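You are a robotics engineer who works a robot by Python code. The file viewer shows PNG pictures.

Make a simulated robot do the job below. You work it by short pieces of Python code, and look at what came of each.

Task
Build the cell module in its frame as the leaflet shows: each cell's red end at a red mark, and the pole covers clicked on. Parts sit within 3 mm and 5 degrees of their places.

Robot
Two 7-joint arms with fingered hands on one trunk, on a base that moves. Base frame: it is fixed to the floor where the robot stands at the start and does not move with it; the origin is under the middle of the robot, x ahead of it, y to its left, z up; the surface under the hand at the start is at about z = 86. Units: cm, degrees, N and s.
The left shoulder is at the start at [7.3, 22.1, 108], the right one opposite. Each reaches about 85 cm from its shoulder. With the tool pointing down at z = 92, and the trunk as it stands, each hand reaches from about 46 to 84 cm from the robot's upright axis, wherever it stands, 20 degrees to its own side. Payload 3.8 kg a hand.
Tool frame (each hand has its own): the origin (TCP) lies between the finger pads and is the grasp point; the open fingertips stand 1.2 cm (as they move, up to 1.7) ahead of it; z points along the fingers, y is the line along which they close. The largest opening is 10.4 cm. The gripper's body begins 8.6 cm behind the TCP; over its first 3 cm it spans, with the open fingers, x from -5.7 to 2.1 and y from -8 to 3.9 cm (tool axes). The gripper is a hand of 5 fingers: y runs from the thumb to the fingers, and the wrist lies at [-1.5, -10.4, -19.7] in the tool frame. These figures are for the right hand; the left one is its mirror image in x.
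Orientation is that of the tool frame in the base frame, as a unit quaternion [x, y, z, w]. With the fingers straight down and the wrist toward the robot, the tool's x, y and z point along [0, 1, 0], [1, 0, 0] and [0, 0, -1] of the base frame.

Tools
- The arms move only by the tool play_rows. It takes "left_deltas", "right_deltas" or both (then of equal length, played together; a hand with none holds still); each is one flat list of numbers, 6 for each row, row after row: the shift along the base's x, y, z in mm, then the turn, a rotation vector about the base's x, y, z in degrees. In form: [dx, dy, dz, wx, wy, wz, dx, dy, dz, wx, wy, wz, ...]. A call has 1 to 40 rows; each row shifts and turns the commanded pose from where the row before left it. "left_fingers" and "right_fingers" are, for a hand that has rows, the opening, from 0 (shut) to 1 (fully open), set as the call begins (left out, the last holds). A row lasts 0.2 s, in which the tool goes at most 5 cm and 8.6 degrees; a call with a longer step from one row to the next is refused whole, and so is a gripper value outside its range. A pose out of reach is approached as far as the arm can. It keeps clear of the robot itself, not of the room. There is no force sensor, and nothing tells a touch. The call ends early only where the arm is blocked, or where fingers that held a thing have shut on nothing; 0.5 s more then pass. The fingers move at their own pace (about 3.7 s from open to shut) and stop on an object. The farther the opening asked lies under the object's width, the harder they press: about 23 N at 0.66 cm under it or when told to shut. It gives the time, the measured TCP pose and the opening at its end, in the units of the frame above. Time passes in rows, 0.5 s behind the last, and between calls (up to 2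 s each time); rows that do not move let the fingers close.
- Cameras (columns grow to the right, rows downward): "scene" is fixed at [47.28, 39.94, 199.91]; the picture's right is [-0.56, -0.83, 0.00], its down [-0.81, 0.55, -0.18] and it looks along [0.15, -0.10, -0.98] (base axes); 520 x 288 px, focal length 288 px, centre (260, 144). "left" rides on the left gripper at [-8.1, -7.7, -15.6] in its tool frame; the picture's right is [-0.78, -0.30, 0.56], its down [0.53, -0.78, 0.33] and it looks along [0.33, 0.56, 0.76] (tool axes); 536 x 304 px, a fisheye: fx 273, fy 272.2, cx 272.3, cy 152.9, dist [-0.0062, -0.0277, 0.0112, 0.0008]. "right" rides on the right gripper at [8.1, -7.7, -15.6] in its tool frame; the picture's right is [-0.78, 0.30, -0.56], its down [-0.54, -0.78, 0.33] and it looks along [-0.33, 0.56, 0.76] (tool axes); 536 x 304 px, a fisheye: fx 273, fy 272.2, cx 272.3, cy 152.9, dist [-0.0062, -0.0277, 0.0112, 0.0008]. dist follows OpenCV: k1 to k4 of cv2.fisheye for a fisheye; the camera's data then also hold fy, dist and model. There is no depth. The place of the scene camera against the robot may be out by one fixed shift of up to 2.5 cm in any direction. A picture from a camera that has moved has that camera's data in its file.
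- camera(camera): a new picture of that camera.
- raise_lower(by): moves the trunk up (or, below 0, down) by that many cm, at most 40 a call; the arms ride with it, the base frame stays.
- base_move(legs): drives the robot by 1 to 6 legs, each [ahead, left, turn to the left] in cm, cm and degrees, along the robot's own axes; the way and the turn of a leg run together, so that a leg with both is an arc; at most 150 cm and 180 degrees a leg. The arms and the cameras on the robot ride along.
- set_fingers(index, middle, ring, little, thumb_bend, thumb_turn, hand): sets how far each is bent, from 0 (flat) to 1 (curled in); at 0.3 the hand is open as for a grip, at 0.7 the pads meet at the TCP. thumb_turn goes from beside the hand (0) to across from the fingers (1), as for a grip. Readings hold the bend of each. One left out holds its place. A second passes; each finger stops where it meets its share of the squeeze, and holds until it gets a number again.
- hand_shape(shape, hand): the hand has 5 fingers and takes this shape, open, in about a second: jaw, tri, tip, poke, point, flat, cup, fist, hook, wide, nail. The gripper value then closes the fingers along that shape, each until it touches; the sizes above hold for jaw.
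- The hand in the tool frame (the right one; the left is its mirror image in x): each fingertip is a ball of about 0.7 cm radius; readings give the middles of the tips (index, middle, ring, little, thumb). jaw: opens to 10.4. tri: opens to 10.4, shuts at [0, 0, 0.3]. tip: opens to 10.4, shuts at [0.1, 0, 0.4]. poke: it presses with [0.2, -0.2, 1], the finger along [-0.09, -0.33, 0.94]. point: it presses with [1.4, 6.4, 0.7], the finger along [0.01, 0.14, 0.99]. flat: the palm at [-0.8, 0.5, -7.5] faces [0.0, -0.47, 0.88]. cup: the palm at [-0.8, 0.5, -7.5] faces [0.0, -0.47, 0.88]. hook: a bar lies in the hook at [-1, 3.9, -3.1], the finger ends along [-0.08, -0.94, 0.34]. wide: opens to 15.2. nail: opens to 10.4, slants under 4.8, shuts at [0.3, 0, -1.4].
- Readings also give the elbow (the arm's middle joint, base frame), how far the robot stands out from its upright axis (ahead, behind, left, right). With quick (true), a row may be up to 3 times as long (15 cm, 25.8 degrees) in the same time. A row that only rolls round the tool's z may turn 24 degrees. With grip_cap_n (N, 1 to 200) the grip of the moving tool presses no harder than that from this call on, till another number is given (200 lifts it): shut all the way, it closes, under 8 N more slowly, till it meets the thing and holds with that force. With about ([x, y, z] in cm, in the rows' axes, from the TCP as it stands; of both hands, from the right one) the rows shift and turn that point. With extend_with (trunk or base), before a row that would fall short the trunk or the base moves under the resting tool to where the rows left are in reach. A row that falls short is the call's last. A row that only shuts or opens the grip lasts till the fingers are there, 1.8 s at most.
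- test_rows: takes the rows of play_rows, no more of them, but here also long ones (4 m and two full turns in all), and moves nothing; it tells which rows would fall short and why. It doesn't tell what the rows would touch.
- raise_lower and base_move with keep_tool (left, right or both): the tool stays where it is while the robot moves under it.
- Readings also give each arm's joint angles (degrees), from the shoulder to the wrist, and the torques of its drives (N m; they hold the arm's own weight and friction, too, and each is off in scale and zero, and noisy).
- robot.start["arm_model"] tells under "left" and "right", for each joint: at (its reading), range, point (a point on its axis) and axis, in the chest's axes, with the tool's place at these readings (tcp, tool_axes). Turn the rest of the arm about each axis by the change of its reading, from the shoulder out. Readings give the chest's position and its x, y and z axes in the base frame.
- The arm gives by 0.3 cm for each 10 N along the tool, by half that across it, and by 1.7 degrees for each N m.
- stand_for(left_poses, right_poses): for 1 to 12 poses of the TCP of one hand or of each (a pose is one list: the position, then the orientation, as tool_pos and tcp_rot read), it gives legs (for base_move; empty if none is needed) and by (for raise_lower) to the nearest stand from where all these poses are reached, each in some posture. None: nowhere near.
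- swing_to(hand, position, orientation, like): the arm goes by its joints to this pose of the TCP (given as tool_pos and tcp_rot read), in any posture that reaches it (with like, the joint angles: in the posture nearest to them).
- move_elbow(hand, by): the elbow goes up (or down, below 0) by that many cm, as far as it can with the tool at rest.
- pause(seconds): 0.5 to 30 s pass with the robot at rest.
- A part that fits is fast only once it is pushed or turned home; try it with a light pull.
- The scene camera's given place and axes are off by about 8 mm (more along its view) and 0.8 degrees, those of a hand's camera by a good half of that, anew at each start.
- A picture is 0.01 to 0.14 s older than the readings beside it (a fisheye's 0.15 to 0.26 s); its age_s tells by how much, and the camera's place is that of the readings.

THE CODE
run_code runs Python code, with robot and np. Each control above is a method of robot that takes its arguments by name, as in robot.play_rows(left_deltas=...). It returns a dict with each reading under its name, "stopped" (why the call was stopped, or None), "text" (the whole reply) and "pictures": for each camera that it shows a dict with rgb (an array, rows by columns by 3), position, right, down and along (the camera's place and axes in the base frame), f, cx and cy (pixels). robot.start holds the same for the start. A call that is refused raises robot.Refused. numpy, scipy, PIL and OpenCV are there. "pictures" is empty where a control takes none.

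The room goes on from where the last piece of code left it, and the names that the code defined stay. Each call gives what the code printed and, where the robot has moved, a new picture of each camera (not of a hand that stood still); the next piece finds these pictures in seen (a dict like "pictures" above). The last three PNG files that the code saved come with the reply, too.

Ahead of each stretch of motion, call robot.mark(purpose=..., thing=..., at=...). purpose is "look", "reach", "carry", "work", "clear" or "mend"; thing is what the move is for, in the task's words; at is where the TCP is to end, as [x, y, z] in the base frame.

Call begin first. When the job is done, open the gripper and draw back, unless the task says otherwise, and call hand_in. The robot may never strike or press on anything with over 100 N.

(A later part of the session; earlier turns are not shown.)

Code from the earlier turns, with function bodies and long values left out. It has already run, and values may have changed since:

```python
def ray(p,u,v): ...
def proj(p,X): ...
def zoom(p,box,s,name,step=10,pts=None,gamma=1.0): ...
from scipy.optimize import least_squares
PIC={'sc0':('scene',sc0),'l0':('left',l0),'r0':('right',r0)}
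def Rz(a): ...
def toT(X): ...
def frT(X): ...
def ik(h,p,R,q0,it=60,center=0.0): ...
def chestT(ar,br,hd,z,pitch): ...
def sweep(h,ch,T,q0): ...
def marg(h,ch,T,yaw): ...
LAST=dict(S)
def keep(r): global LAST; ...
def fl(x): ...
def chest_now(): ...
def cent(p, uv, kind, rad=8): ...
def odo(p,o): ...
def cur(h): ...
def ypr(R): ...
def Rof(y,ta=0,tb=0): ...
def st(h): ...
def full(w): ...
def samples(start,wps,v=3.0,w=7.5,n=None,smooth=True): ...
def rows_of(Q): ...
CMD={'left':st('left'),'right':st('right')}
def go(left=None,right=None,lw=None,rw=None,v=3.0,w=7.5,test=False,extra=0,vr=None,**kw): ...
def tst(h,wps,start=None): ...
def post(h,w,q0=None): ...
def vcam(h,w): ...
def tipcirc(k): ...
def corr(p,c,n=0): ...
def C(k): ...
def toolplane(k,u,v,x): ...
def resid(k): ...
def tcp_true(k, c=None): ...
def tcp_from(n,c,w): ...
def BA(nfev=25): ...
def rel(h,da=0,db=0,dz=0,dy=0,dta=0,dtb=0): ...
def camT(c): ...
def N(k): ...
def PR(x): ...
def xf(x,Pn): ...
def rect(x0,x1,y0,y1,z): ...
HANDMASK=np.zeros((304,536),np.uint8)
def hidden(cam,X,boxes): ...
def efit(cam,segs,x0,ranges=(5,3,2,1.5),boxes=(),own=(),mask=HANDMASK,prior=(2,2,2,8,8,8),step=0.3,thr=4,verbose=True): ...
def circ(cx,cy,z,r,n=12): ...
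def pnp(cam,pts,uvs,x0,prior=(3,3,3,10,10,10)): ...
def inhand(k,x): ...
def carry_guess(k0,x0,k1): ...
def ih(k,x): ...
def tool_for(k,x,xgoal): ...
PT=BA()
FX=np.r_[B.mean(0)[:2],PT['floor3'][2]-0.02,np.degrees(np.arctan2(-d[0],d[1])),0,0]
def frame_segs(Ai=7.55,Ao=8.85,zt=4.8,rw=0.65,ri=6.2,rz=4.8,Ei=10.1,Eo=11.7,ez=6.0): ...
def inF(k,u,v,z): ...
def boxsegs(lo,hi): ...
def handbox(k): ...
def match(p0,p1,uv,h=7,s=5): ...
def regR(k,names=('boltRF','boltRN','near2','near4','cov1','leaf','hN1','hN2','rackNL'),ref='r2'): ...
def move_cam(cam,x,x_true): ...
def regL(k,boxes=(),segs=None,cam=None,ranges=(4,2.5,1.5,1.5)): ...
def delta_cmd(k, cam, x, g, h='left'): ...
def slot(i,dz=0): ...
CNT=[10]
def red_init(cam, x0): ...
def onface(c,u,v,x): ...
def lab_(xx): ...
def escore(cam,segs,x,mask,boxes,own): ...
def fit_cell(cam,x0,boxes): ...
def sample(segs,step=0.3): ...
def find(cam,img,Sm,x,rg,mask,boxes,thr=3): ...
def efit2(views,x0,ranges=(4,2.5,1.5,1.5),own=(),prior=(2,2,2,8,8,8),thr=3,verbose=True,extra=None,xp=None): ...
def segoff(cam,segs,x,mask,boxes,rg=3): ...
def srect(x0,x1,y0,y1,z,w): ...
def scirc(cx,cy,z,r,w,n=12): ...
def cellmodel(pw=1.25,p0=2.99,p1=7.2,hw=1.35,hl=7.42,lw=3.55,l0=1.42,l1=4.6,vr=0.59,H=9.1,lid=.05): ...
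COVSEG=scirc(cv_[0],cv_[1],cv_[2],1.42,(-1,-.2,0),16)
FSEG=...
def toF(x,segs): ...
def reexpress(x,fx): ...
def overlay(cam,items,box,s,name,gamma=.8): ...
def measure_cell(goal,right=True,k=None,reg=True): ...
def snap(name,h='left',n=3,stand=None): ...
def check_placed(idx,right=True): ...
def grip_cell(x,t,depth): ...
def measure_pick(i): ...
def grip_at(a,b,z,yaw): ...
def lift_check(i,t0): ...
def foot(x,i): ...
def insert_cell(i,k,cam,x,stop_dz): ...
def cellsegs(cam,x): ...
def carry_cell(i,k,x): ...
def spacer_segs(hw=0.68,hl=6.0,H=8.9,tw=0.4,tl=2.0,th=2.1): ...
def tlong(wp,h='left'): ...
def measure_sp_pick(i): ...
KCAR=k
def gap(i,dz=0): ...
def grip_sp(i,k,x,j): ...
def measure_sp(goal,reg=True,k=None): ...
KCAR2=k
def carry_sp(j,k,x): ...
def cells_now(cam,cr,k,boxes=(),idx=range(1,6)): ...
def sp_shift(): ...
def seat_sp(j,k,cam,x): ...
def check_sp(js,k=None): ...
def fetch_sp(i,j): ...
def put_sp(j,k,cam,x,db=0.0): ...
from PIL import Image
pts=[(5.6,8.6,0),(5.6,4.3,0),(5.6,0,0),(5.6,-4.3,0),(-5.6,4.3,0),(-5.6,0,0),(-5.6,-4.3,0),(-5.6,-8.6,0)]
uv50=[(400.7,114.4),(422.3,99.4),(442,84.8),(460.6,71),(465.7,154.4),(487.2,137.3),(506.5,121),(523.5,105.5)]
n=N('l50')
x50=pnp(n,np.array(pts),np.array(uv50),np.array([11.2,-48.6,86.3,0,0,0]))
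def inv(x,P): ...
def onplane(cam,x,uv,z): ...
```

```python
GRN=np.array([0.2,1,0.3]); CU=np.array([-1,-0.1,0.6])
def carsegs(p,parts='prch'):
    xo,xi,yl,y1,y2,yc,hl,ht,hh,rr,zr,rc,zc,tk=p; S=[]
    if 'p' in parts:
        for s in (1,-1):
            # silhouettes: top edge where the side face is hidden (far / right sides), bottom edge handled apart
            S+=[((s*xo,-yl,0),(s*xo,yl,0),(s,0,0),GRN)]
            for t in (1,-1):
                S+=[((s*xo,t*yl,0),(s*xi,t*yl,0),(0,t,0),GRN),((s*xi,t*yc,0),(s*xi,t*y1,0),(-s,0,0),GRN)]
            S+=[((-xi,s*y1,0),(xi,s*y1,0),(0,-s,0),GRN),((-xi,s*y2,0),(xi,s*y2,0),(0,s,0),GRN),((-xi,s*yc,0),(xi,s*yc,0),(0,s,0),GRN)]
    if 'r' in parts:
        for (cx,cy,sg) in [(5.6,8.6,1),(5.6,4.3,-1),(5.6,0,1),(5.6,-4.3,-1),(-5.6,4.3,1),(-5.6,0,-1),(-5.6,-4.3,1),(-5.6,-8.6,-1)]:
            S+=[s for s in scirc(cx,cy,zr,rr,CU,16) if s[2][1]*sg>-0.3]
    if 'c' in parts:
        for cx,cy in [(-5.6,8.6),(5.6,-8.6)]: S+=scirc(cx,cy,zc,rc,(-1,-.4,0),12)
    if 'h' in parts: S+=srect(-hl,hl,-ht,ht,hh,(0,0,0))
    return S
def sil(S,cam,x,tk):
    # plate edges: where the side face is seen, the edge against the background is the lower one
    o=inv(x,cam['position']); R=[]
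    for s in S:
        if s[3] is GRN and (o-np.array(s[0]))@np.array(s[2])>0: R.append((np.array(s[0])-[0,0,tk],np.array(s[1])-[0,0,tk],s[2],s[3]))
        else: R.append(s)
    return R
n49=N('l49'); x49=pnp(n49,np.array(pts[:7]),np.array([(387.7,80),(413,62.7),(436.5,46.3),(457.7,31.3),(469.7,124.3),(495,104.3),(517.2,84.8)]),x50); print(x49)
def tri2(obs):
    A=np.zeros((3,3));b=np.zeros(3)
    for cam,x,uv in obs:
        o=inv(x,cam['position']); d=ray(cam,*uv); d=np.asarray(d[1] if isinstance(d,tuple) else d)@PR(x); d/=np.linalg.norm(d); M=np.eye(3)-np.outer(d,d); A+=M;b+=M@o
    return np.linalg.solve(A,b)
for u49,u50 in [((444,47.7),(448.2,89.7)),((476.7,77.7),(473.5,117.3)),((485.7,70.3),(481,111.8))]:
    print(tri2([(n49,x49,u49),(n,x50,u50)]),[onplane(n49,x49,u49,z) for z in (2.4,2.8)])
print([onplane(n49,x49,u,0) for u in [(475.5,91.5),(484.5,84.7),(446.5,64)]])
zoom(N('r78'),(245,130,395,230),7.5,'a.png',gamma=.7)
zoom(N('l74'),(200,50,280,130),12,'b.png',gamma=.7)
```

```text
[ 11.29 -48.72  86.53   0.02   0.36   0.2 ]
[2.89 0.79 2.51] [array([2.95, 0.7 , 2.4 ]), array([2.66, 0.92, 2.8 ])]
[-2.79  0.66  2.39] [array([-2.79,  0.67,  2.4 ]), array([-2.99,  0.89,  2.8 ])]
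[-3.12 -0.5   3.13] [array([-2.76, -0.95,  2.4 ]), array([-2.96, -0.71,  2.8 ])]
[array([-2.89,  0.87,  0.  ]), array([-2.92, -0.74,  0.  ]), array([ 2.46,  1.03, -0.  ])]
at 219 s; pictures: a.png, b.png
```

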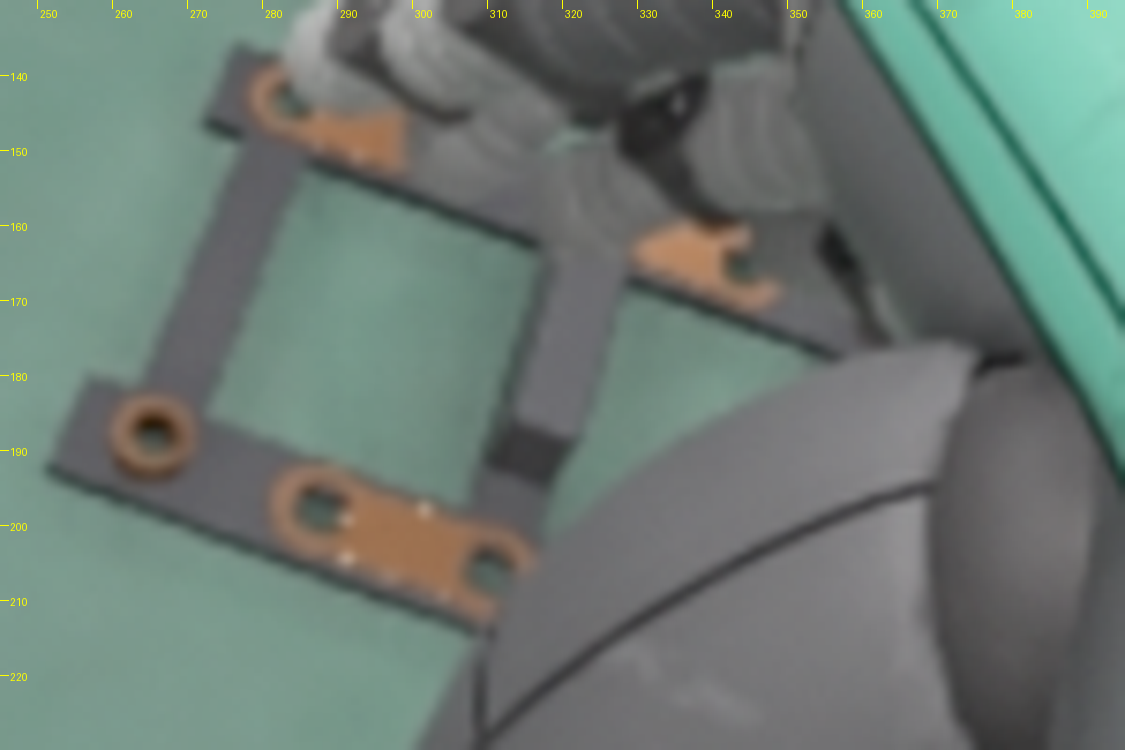

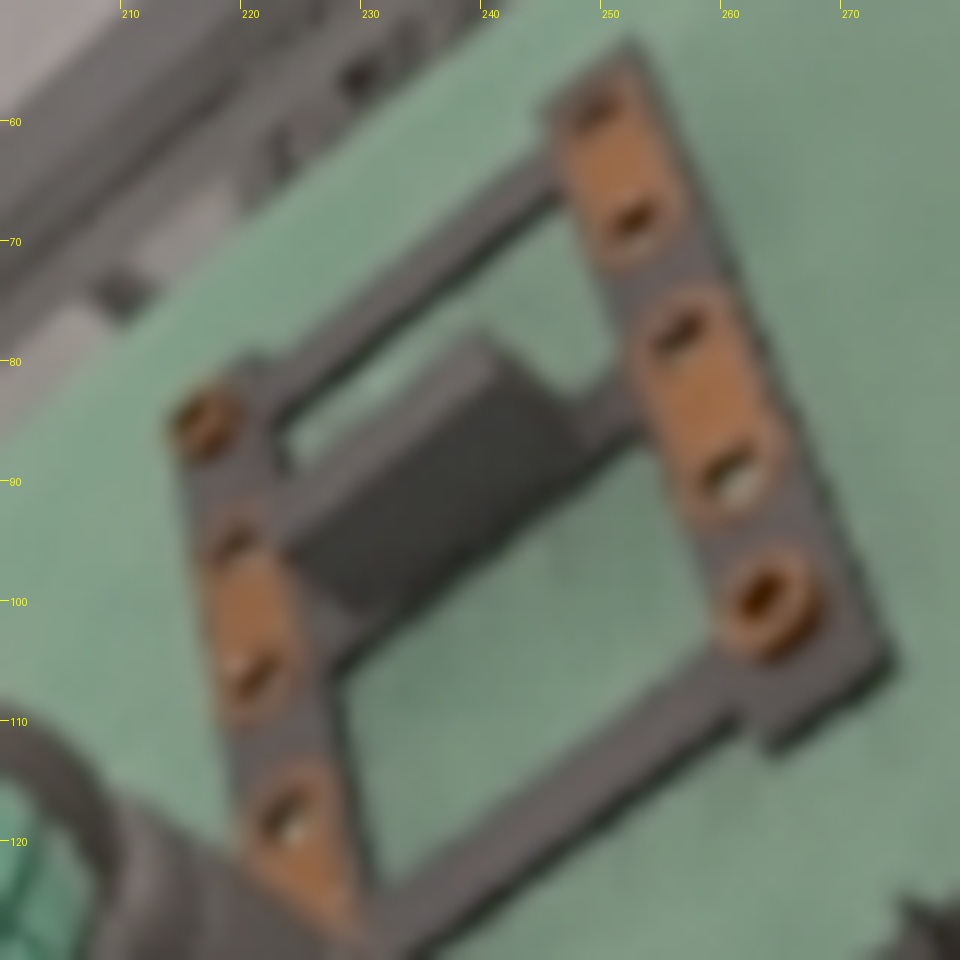

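```python
cp0=np.array([7.0,4.2,10.7,7.65,9.55,0.9,2.9,0.8,2.6,1.15,0.05,1.0,0.6,0.4]); cp=cp0.copy()
keys=['l49','l50','l56','l57','l66','l73','l74','l67']
cams=[N(k) for k in keys]
def cown(p): return [((-p[6],-p[7],0),(p[6],p[7],p[8]))]+[((cx-.7,cy-.7,0),(cx+.7,cy+.7,p[12])) for cx,cy in [(-5.6,8.6),(5.6,-8.6)]]
XS=[]
for k,c in zip(keys,cams):
    x=np.array([11.3,-48.6,86.5,0.1,0,0]); x=efit2([(c,sil(carsegs(cp,'pr'),c,x,cp[13]),HANDMASK,[])],x,own=cown(cp),ranges=(4,3,2,1.5),prior=(.5,.5,.5,1,1,1)); XS.append(x)
def spts(S,ids,fr):
    A=np.array([s[0] for s in S],float);B=np.array([s[1] for s in S],float); return A[ids]+(B[ids]-A[ids])*fr[:,None]
for rg in (2.5,1.5,1.2):
    OB=[]
    for c,x in zip(cams,XS):
        S=sil(carsegs(cp),c,x,cp[13]); t=find(c,c['flt'],sample(S),x,rg,HANDMASK,[(x,lo,hi) for lo,hi in cown(cp)])
        ids=t[5]; A=np.array([s[0] for s in S],float)[ids];B=np.array([s[1] for s in S],float)[ids]; fr=np.linalg.norm(t[1]-A,axis=1)/np.linalg.norm(B-A,axis=1); OB.append((ids,fr,t[2],t[3],t[4]))
    X0=[x.copy() for x in XS]
    def res(v):
        p=v[:14]; S0=carsegs(p); out=[(p-cp0)/.3]
        for i,(c,ob) in enumerate(zip(cams,OB)):
            x=v[14+6*i:20+6*i]; P=spts(sil(S0,c,X0[i],p[13]),ob[0],ob[1]); r=((proj(c,xf(x,P))-ob[2])*ob[3]).sum(1)/.4
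            out+=[ob[4]*np.sign(r)*np.sqrt(np.log1p(r*r)),(x-[11.3,-48.6,86.4,0.1,0,0])/[.4,.4,.4,.6,.6,.6]]
        return np.concatenate(out)
    s=least_squares(res,np.r_[cp,np.ravel(XS)],max_nfev=8); cp=s.x[:14]; XS=list(s.x[14:].reshape(-1,6))
    print(dict(zip('xo xi yl y1 y2 yc hl ht hh rr zr rc zc tk'.split(),cp.round(2).tolist())))
for k,x in zip(keys,XS): print(k,x)
overlay(cams[0],[(XS[0],sil(carsegs(cp),cams[0],XS[0],cp[13]))],(360,0,536,180),6.5,'a.png',gamma=.7)
overlay(cams[6],[(XS[6],sil(carsegs(cp),cams[6],XS[6],cp[13]))],(200,50,280,130),12,'b.png',gamma=.7)
```

```text
fit [ 11.17 -48.63  86.47   0.29   0.45  -0.03] n [442] med px 0.31 inl 0.73
fit [ 11.18 -48.36  86.81   0.33   0.5   -0.05] n [471] med px 0.26 inl 0.76
fit [ 11.28 -48.47  86.58   0.64   0.77   0.06] n [448] med px 0.27 inl 0.69
fit [ 11.05 -48.51  86.9    0.3    0.53  -0.09] n [480] med px 0.27 inl 0.74
fit [ 10.9  -48.77  87.18   0.29   0.32  -0.17] n [477] med px 0.28 inl 0.71
fit [ 11.08 -48.37  86.78   0.45   0.45  -0.23] n [465] med px 0.28 inl 0.72
fit [ 11.22 -48.14  86.52   0.32   0.23   0.38] n [337] med px 0.21 inl 0.91
fit [ 11.37 -48.22  86.33   0.21   0.29   0.1 ] n [390] med px 0.2 inl 0.93
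{'xo': 7.04, 'xi': 4.18, 'yl': 10.78, 'y1': 7.68, 'y2': 9.55, 'yc': 1.02, 'hl': 2.96, 'ht': 0.87, 'hh': 2.84, 'rr': 1.18, 'zr': 0.2, 'rc': 0.96, 'zc': 0.82, 'tk': 0.58}
{'xo': 7.04, 'xi': 4.18, 'yl': 10.77, 'y1': 7.68, 'y2': 9.55, 'yc': 1.01, 'hl': 2.96, 'ht': 0.87, 'hh': 2.84, 'rr': 1.19, 'zr': 0.2, 'rc': 0.97, 'zc': 0.84, 'tk': 0.58}
{'xo': 7.04, 'xi': 4.18, 'yl': 10.77, 'y1': 7.68, 'y2': 9.55, 'yc': 1.02, 'hl': 2.95, 'ht': 0.87, 'hh': 2.84, 'rr': 1.19, 'zr': 0.2, 'rc': 0.97, 'zc': 0.84, 'tk': 0.58}
l49 [ 11.27 -48.71  86.34   0.1    0.04   0.21]
l50 [ 11.26 -48.43  86.67   0.26   0.23   0.37]
l56 [ 11.48 -48.58  86.36   0.32   0.12   0.15]
l57 [ 11.18 -48.6   86.73   0.17   0.17   0.22]
l66 [ 11.05 -48.86  87.02   0.17   0.05   0.25]
l73 [ 11.26 -48.45  86.62   0.3    0.21   0.18]
l74 [ 11.41 -48.7   86.23   0.22   0.2    0.08]
l67 [ 11.52 -48.68  86.11   0.13   0.29  -0.01]
at 219 s; pictures: a.png, b.png
```

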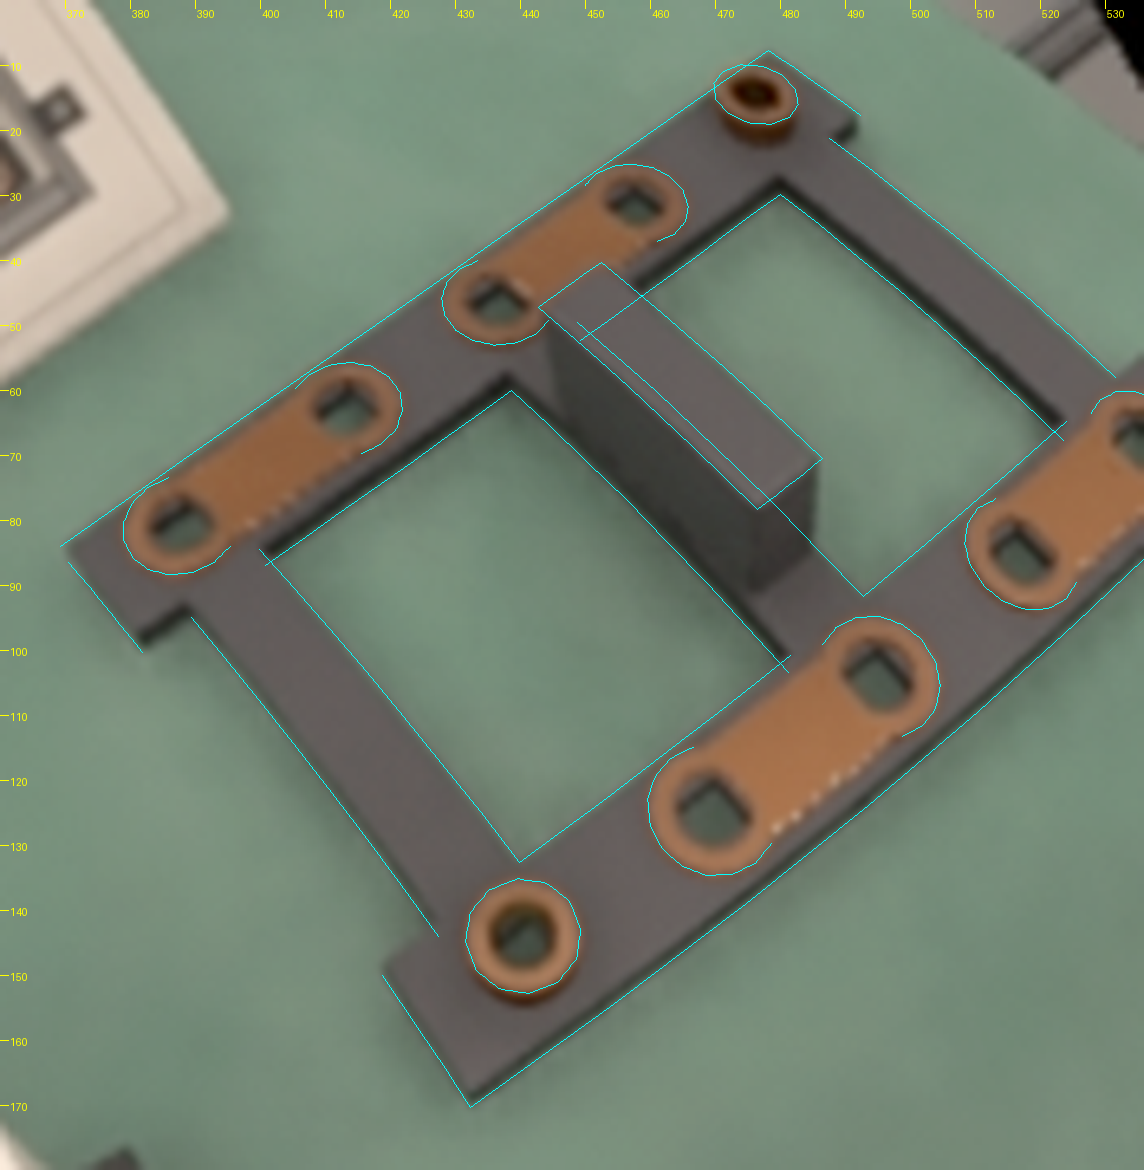

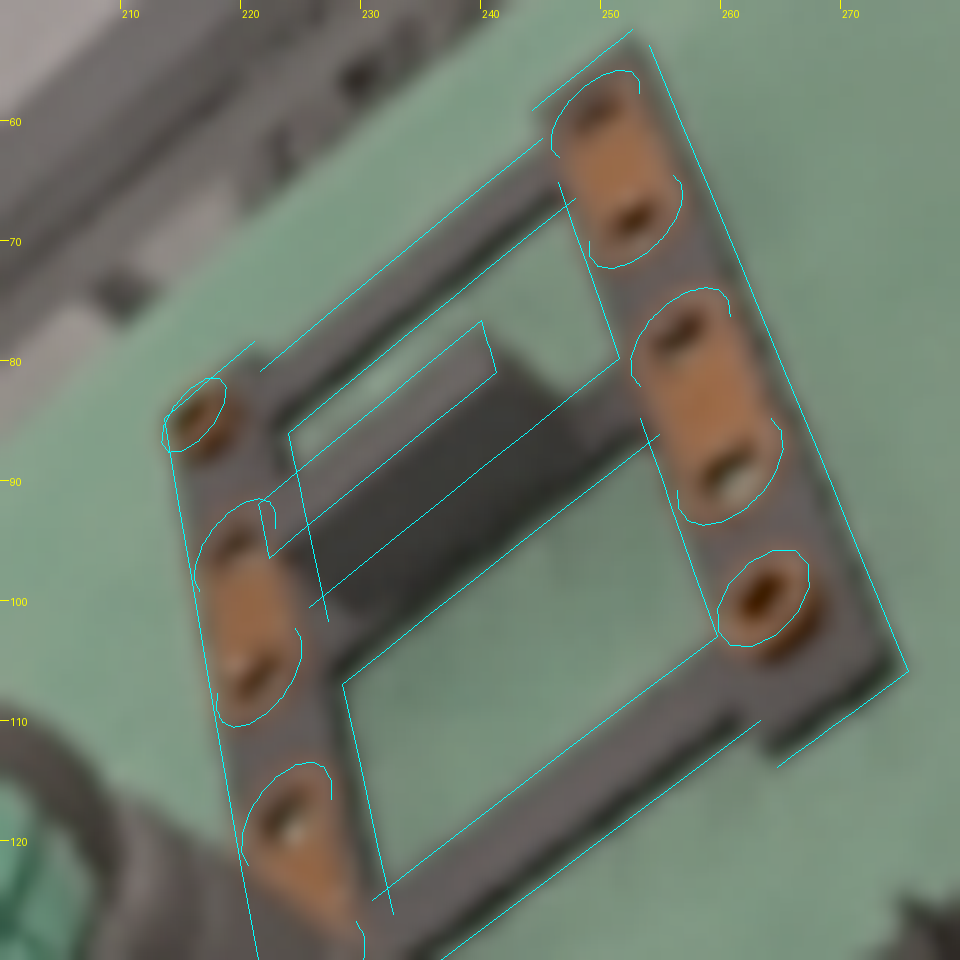

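```python
print({k:LAST[k] for k in LAST if k.startswith('right') or k.startswith('chest')}); print(CMD)
print([ (j['range']) for j in robot.start['arm_model']['right']['joints']] if 'joints' in robot.start['arm_model']['right'] else robot.start['arm_model']['right'])
def chain(h,wps):
    q=np.array(LAST[h+'_joint angles'],float); Q=samples(CMD[h],[wps[0]],smooth=False); prev=CMD[h]
    for w in wps:
        mm=99
        for s in samples(prev,[w],smooth=False)[1:]:
            q,e,m=post(h,s,q); mm=min(mm,m)
        print(h,w,'q',q.round(),'e',round(e,4),'m',round(m),'min',round(mm)); prev=full(w)
RW=[[11.3,-48.6,95,0,0,0],[11.3,-48.6,88,0,0,0],[9,-42,102,0,0,0],[-.3,-.3,102,0,0,0],[-.3,-.3,97.5,0,0,0],[-2,-10,104,0,0,0],[-6.7,-49,95,0,0,0],[-6.7,-49,87,0,0,0],[-4,-40,102,0,0,0],[5.3,-8.9,102,0,0,0],[5.3,-8.9,96.5,0,0,0]]
chain('right',RW); print(tlong(RW[:5],'right')); print(tlong(RW,'right'))
for y in (-20,-40):
    LW=[[0,-7,102,-87,0,0],[16.9,-2.85,101,y,0,0],[16.9,-2.85,87,y,0,0],[16.9,-2.85,100,y,0,0],[-4,22,104,-80,0,0],[-5.94,8.27,101,-60,0,0],[-5.94,8.27,96.5,-60,0,0]]
    chain('left',LW); print(tlong(LW))
print({k:toT(v) for k,v in PT.items() if 'lea' in k or 'cov' in k or k[0]=='L'})
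```

```text
{'right_tool_pos': [53.22, -6.84, 112.9], 'right_tcp_rot': [0.756, 0.608, 0.195, -0.142], 'right_width': 10.39, 'right_shape': 'jaw', 'right_bend': [0.3, 0.3, 0.3, 0.3, 0.3, 0.97], 'right_fingertips': [[0.58, 5.82, 0.34], [-1.14, 5.85, 0.44], [-2.81, 5.94, 0.0], [-4.34, 5.73, -1.88], [0.04, -5.84, 0.16]], 'right_joint angles': [84.2, 93.8, -72.8, 113.2, -74.0, 52.6, -156.5], 'right_joint torques': [8.01, 1.89, 8.99, -0.79, 0.11, -0.9, -0.02], 'right_elbow': [7.89, -15.0, 124.75], 'chest position': [15.78, 36.23, 124.48], 'chest axes': [[0.9661, -0.2524, -0.0537], [0.2527, 0.9675, 0.0001], [0.0519, -0.0136, 0.9986]]}
{'left': array([ -0.38,  -7.03,  97.41, -87.25,  -3.17,  -0.01]), 'right': array([ -8., -43., 113.,   3.,  28.,   0.])}
{'at': [125.01, 11.49, -63.25, 84.4, -107.86, 111.34, -113.92], 'range': [[-66.0, 170.0], [-23.0, 147.0], [-147.0, 147.0], [2.0, 144.0], [-164.0, 164.0], [-115.0, 115.0], [-172.0, 172.0]], 'point': [[3.97, -15.22, 0.02], [3.97, -22.12, 0.02], [11.0, -23.87, 4.95], [27.07, -25.35, 17.83], [29.11, -17.26, 24.85], [28.36, 1.73, 36.52], [32.55, 1.73, 32.97]], 'axis': [[0.0, -1.0, -0.0001], [0.5739, 0.0001, -0.8189], [0.8025, -0.1992, 0.5624], [-0.5858, -0.4412, 0.6798], [-0.0338, 0.8514, 0.5235], [-0.591, 0.4053, -0.6975], [0.7631, 0.0003, -0.6463]], 'slides': [False, False, False, False, False, False, False], 'tcp': [42.89, 3.24, 19.58], 'tool_axes': [[-0.0003, 1.0, 0.0002], [0.9754, 0.0002, 0.2204], [0.2204, 0.0002, -0.9754]]}
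right [11.3, -48.6, 95, 0, 0, 0] q [  88.   52.  -99.   64.  -99.   41. -161.] e 0.0009 m 11 min 11
right [11.3, -48.6, 88, 0, 0, 0] q [  81.   47. -100.   57.  -98.   33. -163.] e 0.0 m 9 min 9
right [9, -42, 102, 0, 0, 0] q [  96.   55.  -99.   81. -107.   52. -146.] e 0.0003 m 26 min 14
right [-0.3, -0.3, 102, 0, 0, 0] q [ 102.    3. -105.   80. -116.   71.  -95.] e 0.0001 m 26 min 26
right [-0.3, -0.3, 97.5, 0, 0, 0] q [  97.    3. -107.   78. -121.   68.  -93.] e 0.0001 m 26 min 26
right [-2, -10, 104, 0, 0, 0] q [ 105.   23. -104.  100. -118.   72.  -96.] e 0.0001 m 43 min 31
right [-6.7, -49, 95, 0, 0, 0] q [  67.   87.  -80.  112. -120.   45. -142.] e 0.0002 m 30 min 25
right [-6.7, -49, 87, 0, 0, 0] q [  62.   81.  -86.  106. -131.   36. -134.] e 0.0001 m 33 min 33
right [-4, -40, 102, 0, 0, 0] q [  88.   76.  -89.  116. -120.   61. -131.] e 0.0001 m 28 min 28
right [5.3, -8.9, 102, 0, 0, 0] q [ 100.   15. -104.   79. -117.   66. -106.] e 0.0001 m 38 min 29
right [5.3, -8.9, 96.5, 0, 0, 0] q [  95.   14. -106.   77. -122.   62. -103.] e 0.0001 m 37 min 37
(12, 'every row is in reach')
(25, 'every row is in reach')
left [0, -7, 102, -87, 0, 0] q [ 75.  28. -66.  74.  97. -74. -48.] e 0.0 m 41 min 41
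left [16.9, -2.85, 101, -20, 0, 0] q [ 82.  12. -68.  42.  63. -57.   8.] e 0.0 m 35 min 35
left [16.9, -2.85, 87, -20, 0, 0] q [ 74.  -3. -67.  11.  69. -39. -10.] e 0.0063 m 9 min 9
left [16.9, -2.85, 100, -20, 0, 0] q [ 81.  11. -68.  41.  63. -56.   8.] e 0.0 m 34 min 23
left [-4, 22, 104, -80, 0, 0] q [ 70.  63. -59.  78. 112. -84. -68.] e 0.0001 m 31 min 31
left [-5.94, 8.27, 101, -60, 0, 0] q [ 59.  61. -55. 105.  91. -64. -25.] e 0.0 m 39 min 35
left [-5.94, 8.27, 96.5, -60, 0, 0] q [ 54.  60. -55. 103.  88. -60. -28.] e 0.0 m 41 min 40
(14, 'every row is in reach')
left [0, -7, 102, -87, 0, 0] q [ 75.  28. -66.  74.  97. -74. -48.] e 0.0 m 41 min 41
left [16.9, -2.85, 101, -40, 0, 0] q [ 84.   5. -62.  23.  79. -59. -30.] e 0.0007 m 21 min 21
left [16.9, -2.85, 87, -40, 0, 0] q [ 71.   6. -72.  25.  86. -45. -33.] e 0.115 m 23 min 9
left [16.9, -2.85, 100, -40, 0, 0] q [ 83.   4. -62.  22.  79. -58. -31.] e 0.0009 m 20 min 3
left [-4, 22, 104, -80, 0, 0] q [ 70.  63. -59.  78. 112. -84. -68.] e 0.0001 m 31 min 31
left [-5.94, 8.27, 101, -60, 0, 0] q [ 59.  61. -55. 105.  91. -64. -25.] e 0.0 m 39 min 35
left [-5.94, 8.27, 96.5, -60, 0, 0] q [ 54.  60. -55. 103.  88. -60. -28.] e 0.0 m 41 min 40
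(13, 'left hand would fall short: row 4, 5, 6 (row 4: the arm is stretched; short by 1.7 cm and 1.0 degrees; another posture of the arm reaches the last pose; with extend_with the robot looks for a place from which the rows are in reach)')
{'cov1': array([16.94, -2.85, 87.37]), 'cov2': array([ -6.57, -49.13,  87.3 ]), 'leaf': array([22.72, -4.12, 85.8 ])}
at 219 s; pictures: scene
```

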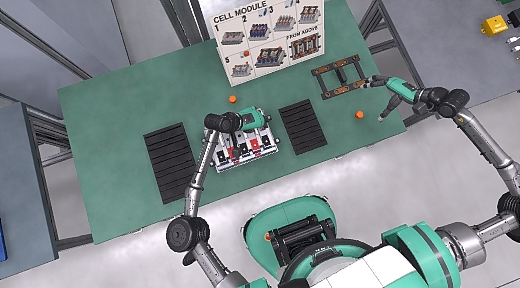

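```python
wp=[rel('left',dz=3.2),[12,-4,101,-25,0,0],[16.94,-2.85,96,-6,0,0],[16.94,-2.85,90.0,-6,0,0]]
print(go(left=wp+[[16.94,-2.85,87.0,-6,0,0]],test=True)[:300])
robot.mark(purpose='reach',thing='pole cover',at=fl(frT([16.94,-2.85,87.1])))
r=go(left=wp,lw=4.5,v=[1.5,3,3,1.8],extra=2); print(r['stopped'],r['chest position'])
CNT[0]+=1; k='l%d'%CNT[0]; snap(k); n=N(k)
zoom(n,(220,140,380,290),7,'a.png',gamma=.8); print(LAST['left_fingertips'])
```

```text
every row is in reach
left fingertips at the last pose, as now bent (base frame): [[89.4, 24.0, 86.6], [90.0, 25.7, 86.6], [88.2, 28.1, 92.6], [88.4, 29.2, 93.2], [86.3, 26.2, 86.6]]
left rows 20 at [16.95 -2.84 89.71 -6.16 -0.09  0.07] err [ 0.01  0.01 -0.29 -0.16 -0.09  0.07] w 4.3 q [73.6, 5.2, -72.0, 32.1, 51.0, -47.5, 25.8]
None [15.83, 36.27, 124.5]
[[-0.82, 2.95, 0.44], [0.87, 2.92, 0.4], [2.52, -0.61, -5.49], [3.61, -0.88, -6.17], [-0.01, -2.97, 0.25]]
at 223 s; pictures: scene, left, a.png
```

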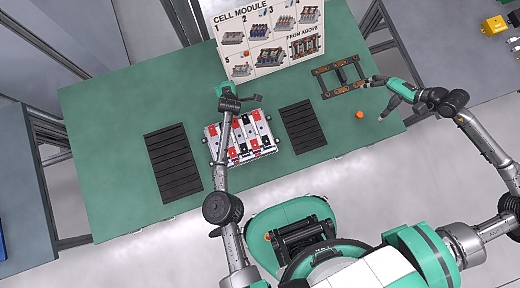

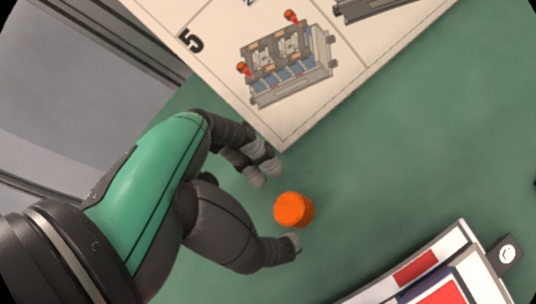

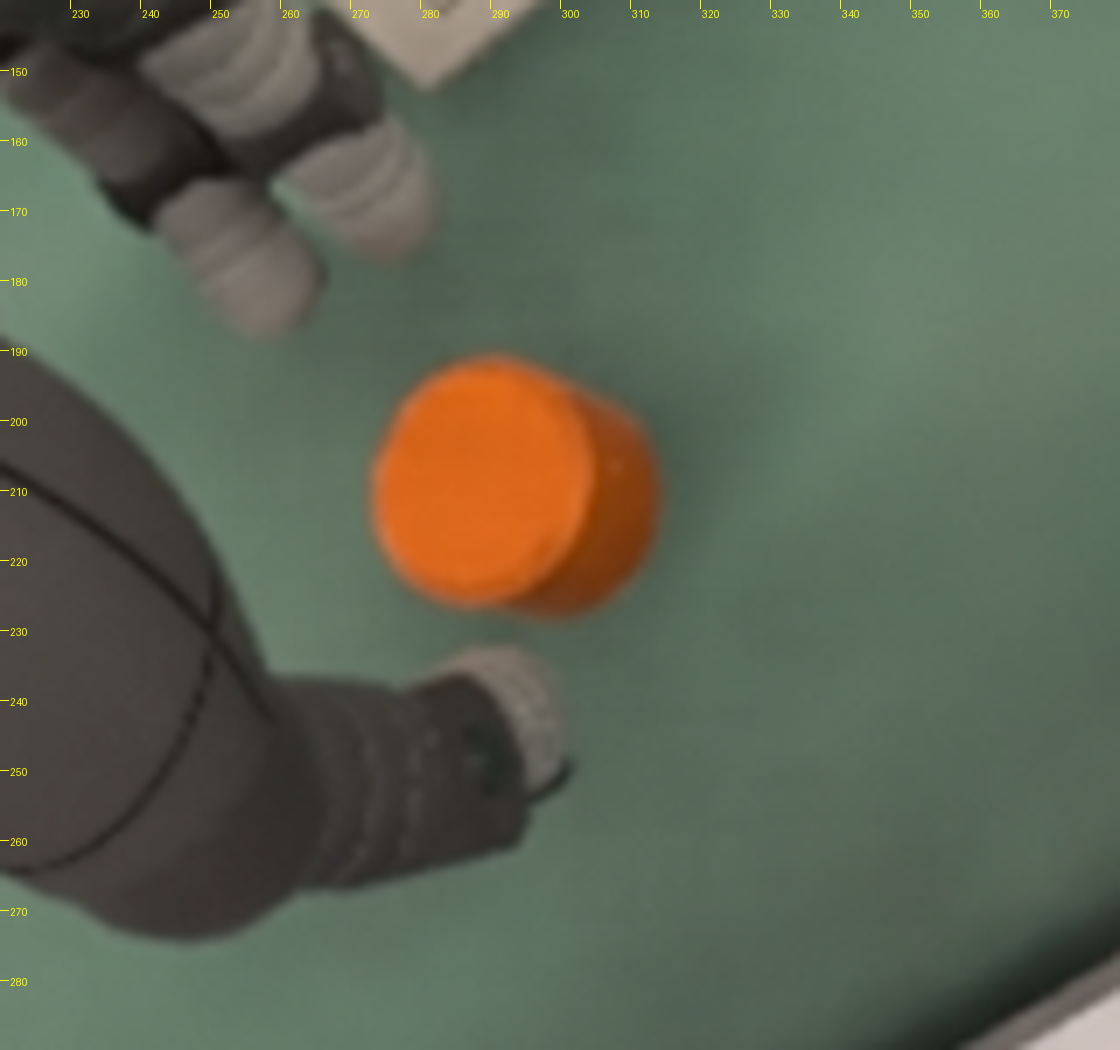

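```python
KC1=k
ORG=np.array([-1,0.6,0.6])
def covsegs(cam,x,r,h,rb=None,n=24):
    rb=r if rb is None else rb; o=inv(x,cam['position']); d=o[:2]/np.linalg.norm(o[:2]); S=[]
    for s in scirc(0,0,0,r,ORG,n):
        S.append(s if s[2][:2]@d<0.1 else (s[0],s[1],s[2],(-1,-.4,0)))
    S+=[s for s in scirc(0,0,-h,rb,ORG,n) if s[2][:2]@d>0.15]
    return S
print(COVSEG[0], FX)
cam,fx=regL(k,ranges=(8,5,3,1.5,1.5)); print('frame as read',fx-FX, 'cam shift',cam['position']-n['position'])
print('leaf corner', proj(cam,np.array([toT(PT['leaf'])])), proj(n,np.array([toT(PT['leaf'])])))
def covfit(cam,x,r,h,rb,fixz=True):
    for rg in (5,3,2,1.5):
        S=covsegs(cam,x,r,h,rb); t=find(cam,cam['flt'],sample(S),x,rg,None,[]); top=t[1][:,2]>-0.01; u=t[1][:,:2]/np.linalg.norm(t[1][:,:2],axis=1)[:,None]
        def f(v):
            P=np.c_[u*np.where(top,v[2],v[4])[:,None],np.where(top,0,-v[3])]; y=x.copy(); y[:2]=v[:2]
            return np.r_[((proj(cam,xf(y,P))-t[2])*t[3]).sum(1)/.3,(v[2]-v[4])/.05]
        v=least_squares(f,[x[0],x[1],r,h,rb],loss='soft_l1').x; x=x.copy(); x[:2]=v[:2]; r,h,rb=v[2:]
    return x,r,h,rb
for z in (87.2,87.4,87.6):
    print(z,'true',covfit(cam,np.array([16.94,-2.85,z,0,0,0]),1.42,1.75,1.42)); print('read',covfit(n,np.array([16.94,-2.85,z,0,0,0]),1.42,1.75,1.42))
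x,r_,h_,rb_=covfit(cam,np.array([16.94,-2.85,87.4,0,0,0]),1.42,1.75,1.42)
overlay(cam,[(x,covsegs(cam,x,r_,h_,rb_)),(FX,FSEG)],(250,140,536,304),4.5,'a.png')
zoom(n,(170,0,460,130),4.5,'b.png',gamma=1)
snap('r79','right'); cr=regR('r79'); zoom(cr,(10,55,160,190),8,'c.png',gamma=1)
```

```text
((np.float64(18.69913441884425), np.float64(-2.5720823851539776), np.float64(1.2563872395029845)), (np.float64(18.588925725877797), np.float64(-2.0180258706281733), np.float64(1.2563872395029845)), array([0.96, 0.19, 0.  ]), (-1, -0.2, 0)) [-0.32 -0.32 86.11  0.12  0.    0.  ]
fit [-0.32 -0.1  86.22  0.02 -0.16  0.07] n [42] med px 0.09 inl 1.0
frame as read [-0.01  0.22  0.11 -0.09 -0.16  0.07] cam shift [-0.   -0.26 -0.13]
leaf corner [[281.36 153.09]] [[283.29 152.15]]
87.2 true (array([17.01, -2.8 , 87.2 ,  0.  ,  0.  ,  0.  ]), np.float64(1.4143700286132932), np.float64(1.7865047494166768), np.float64(1.4001919121051025))
read (array([17.05, -2.57, 87.2 ,  0.  ,  0.  ,  0.  ]), np.float64(1.419483687155662), np.float64(1.7882584175749663), np.float64(1.4126767611645017))
87.4 true (array([16.92, -2.89, 87.4 ,  0.  ,  0.  ,  0.  ]), np.float64(1.3987367071519525), np.float64(1.7569435527646333), np.float64(1.3876257949013717))
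read (array([16.96, -2.65, 87.4 ,  0.  ,  0.  ,  0.  ]), np.float64(1.405051312918999), np.float64(1.7706327899559131), np.float64(1.397574925326098))
87.6 true (array([16.82, -2.97, 87.6 ,  0.  ,  0.  ,  0.  ]), np.float64(1.3837981252500007), np.float64(1.7362295380506303), np.float64(1.373822163634683))
read (array([16.86, -2.74, 87.6 ,  0.  ,  0.  ,  0.  ]), np.float64(1.3889700548079793), np.float64(1.7492687728015843), np.float64(1.3806610451185535))
regR 6 [ 0.03  0.03  0.04 -0.02 -0.    0.01]
at 223 s; pictures: a.png, b.png, c.png
```

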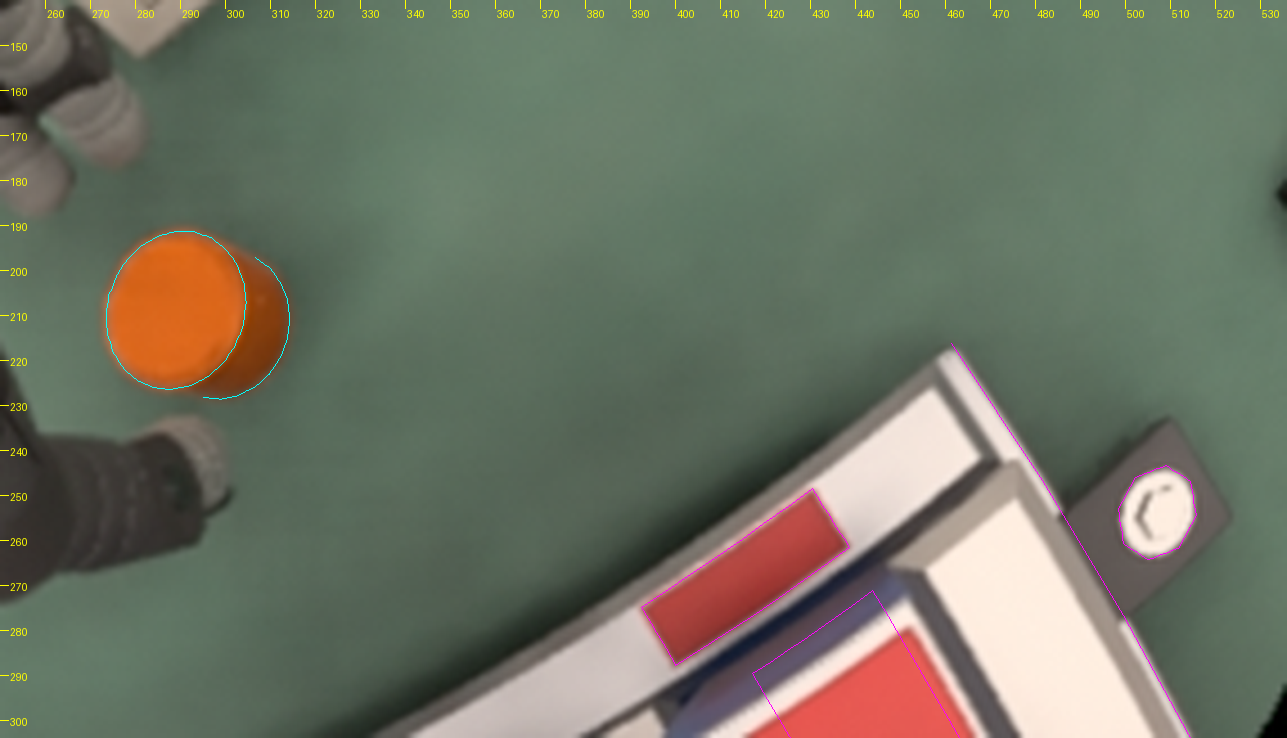

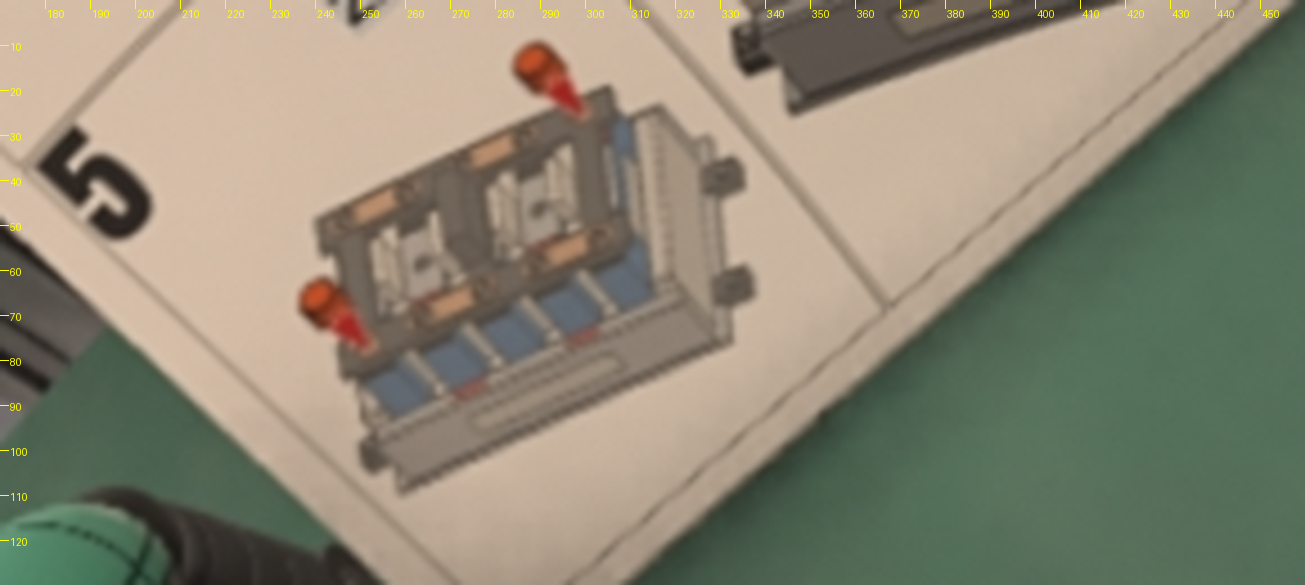

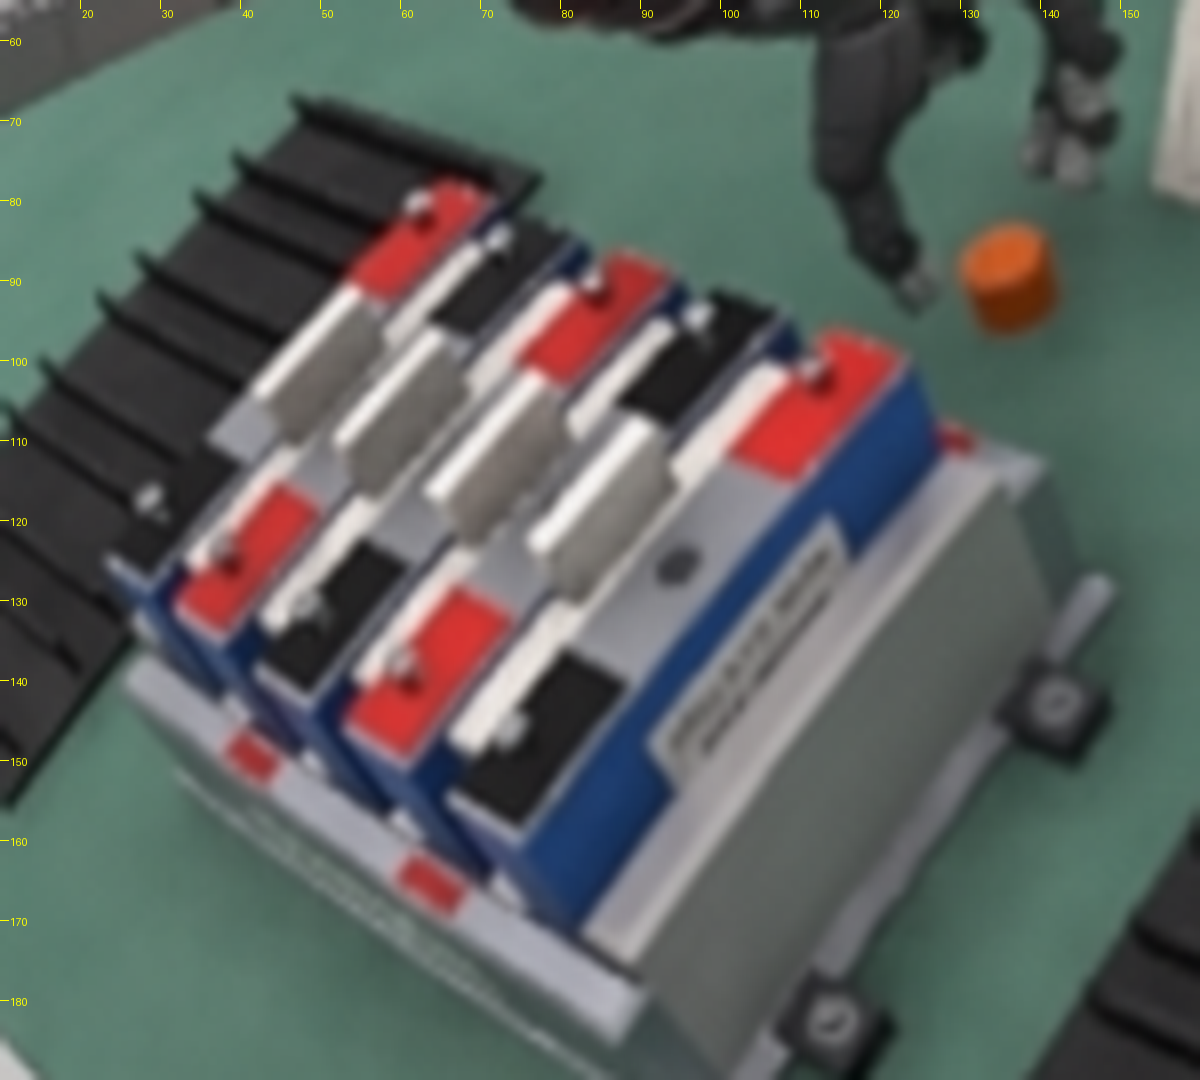

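```python
def tcp_in(k,cam):
    n=N(k); w=PIC[k][1]['tcp']; M=np.stack([cam[a] for a in ('right','down','along')],1)@np.stack([n[a] for a in ('right','down','along')],0)
    return np.r_[cam['position']+M@(w[:3]-n['position']),ypr(M@Rof(*w[3:]))]
t=tcp_in(k,cam); print(t, CMD['left'])
tips=np.array(LAST['left_fingertips'])[[0,1,4]]@Rof(*t[3:]).T+t[:3]; print(proj(cr,tips))
g=np.array([16.93-0.09,-2.87,86.92]); d=g-t[:3]; d[2]-=0.1; print(d)
r=go(left=[rel('left',d[0],d[1],-1.2),rel('left',*d)],v=0.9,lw=3.9,extra=1); print(r['left_joint torques'])
CNT[0]+=1; k='l%d'%CNT[0]; snap(k); n=N(k); cam,fx=regL(k,segs=FSEG,ranges=(8,5,3,1.5,1.5)); print(tcp_in(k,cam))
COV=(1.4,1.78)
x=np.array([16.93,-2.87,87.38,0,0,0]); xr=efit2([(n,covsegs(n,x,*COV),None,[])],x,ranges=(6,4,2.5,1.5),prior=(.4,.4,.4,.1,.3,.3)); print('in hand',inhand(k,xr)[0])
overlay(cam,[(x,covsegs(cam,x,*COV)),(FX,FSEG)],(220,140,536,304),4,'a.png')
```

```text
[16.89 -2.9  89.64 -6.1   0.25  0.13] [16.94 -2.85 90.   -6.    0.    0.  ]
[[144.52  75.57]
 [139.7   73.47]
 [124.87  88.99]]
[-0.05  0.03 -2.82]
left rows 6 at [16.85 -2.77 87.28 -6.16 -0.09  0.07] err [-0.04  0.05  0.1  -0.16 -0.09  0.07] w 3.92 q [72.4, 1.0, -71.1, 23.6, 51.8, -43.0, 22.0]
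[20.98, 0.46, 2.91, 3.89, -0.16, 0.7, 0.1]
fit [-0.31 -0.25 86.29  0.1  -0.01 -0.02] n [33] med px 0.08 inl 0.97
[16.89 -2.8  87.1  -6.16  0.06  0.12]
fit [16.97 -2.81 87.38  0.   -0.03 -0.02] n [33] med px 0.09 inl 1.0
in hand [-0.07  0.09 -0.1 ]
at 225 s; pictures: scene, left, a.png
```

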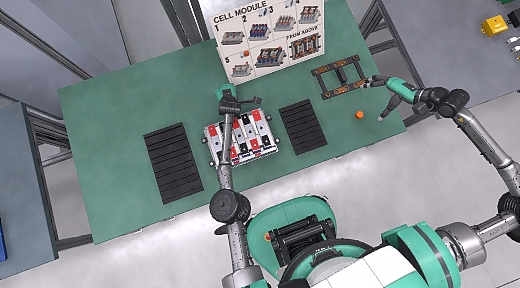

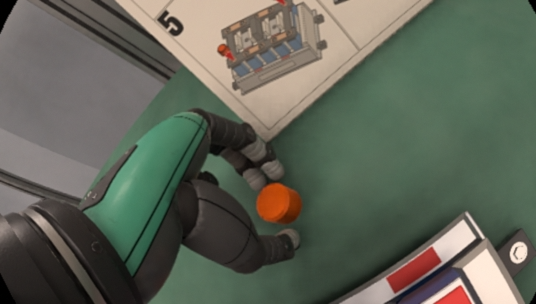

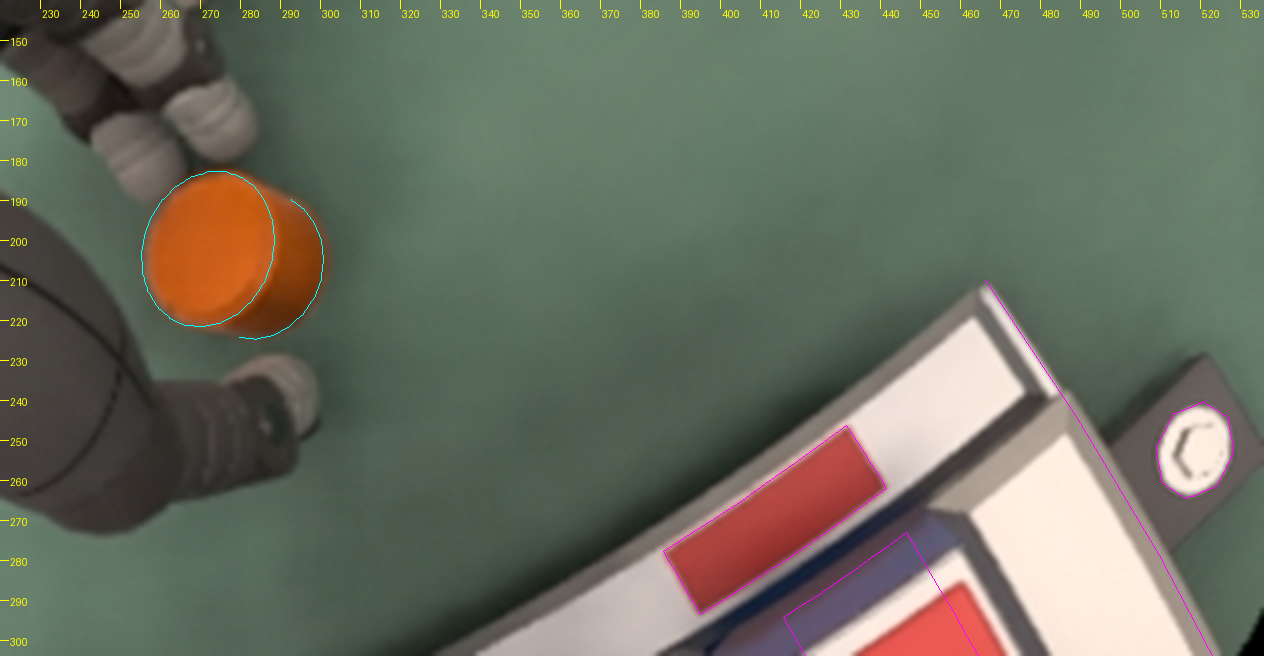

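```python
r=go(left=[rel('left',-0.03,-0.05,-0.27)],lw=0,extra=4,grip_cap_n=11); print(r['left_joint torques'],r['left_fingertips'])
CNT[0]+=1; k='l%d'%CNT[0]; snap(k); n=N(k); cam,fx=regL(k,segs=FSEG,ranges=(8,5,3,1.5,1.5)); t=tcp_in(k,cam); print(t)
snap('r'+k[1:],'right'); cr=regR('r'+k[1:],names=('boltRF','boltRN','near2','near4','leaf','hN1','hN2','rackNL'))
x=np.array([16.93,-2.87,87.38,0,0,0]); xg=efit2([(cam,covsegs(cam,x,*COV),None,[])],x,ranges=(6,4,2.5,1.5),prior=(.4,.4,.1,.1,2,2)); print('in hand',Rof(*t[3:]).T@(xg[:3]-t[:3]))
overlay(cam,[(xg,covsegs(cam,x,*COV))],(220,140,330,260),9,'a.png'); zoom(cr,(105,60,165,120),14,'b.png',gamma=.8); KG1=k; XG1=xg; TG1=t
```

```text
left rows 6 at [16.78 -2.75 87.15 -6.32  0.07  0.09] err [-0.08  0.12  0.24 -0.32  0.07  0.09] w 1.77 q [72.5, 0.3, -70.7, 22.1, 52.1, -42.8, 21.0]
[17.01, 1.7, 2.2, 3.22, -0.22, 0.56, 0.08] [[-0.83, 1.47, 0.42], [0.97, 1.35, 0.45], [2.52, -0.74, -5.78], [3.59, -0.72, -6.39], [-0.05, -2.14, 0.34]]
fit [-0.35 -0.07 86.35  0.08 -0.01  0.  ] n [32] med px 0.1 inl 0.94
[16.78 -2.98 86.9  -6.16  0.07  0.27]
regR 5 [ 0.04  0.11 -0.06  0.02 -0.03 -0.01]
fit [16.35 -2.93 87.25 -0.   -0.78  0.32] n [32] med px 0.13 inl 0.91
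in hand [ 0.   -0.43 -0.35]
at 226 s; pictures: scene, left, a.png, b.png
```

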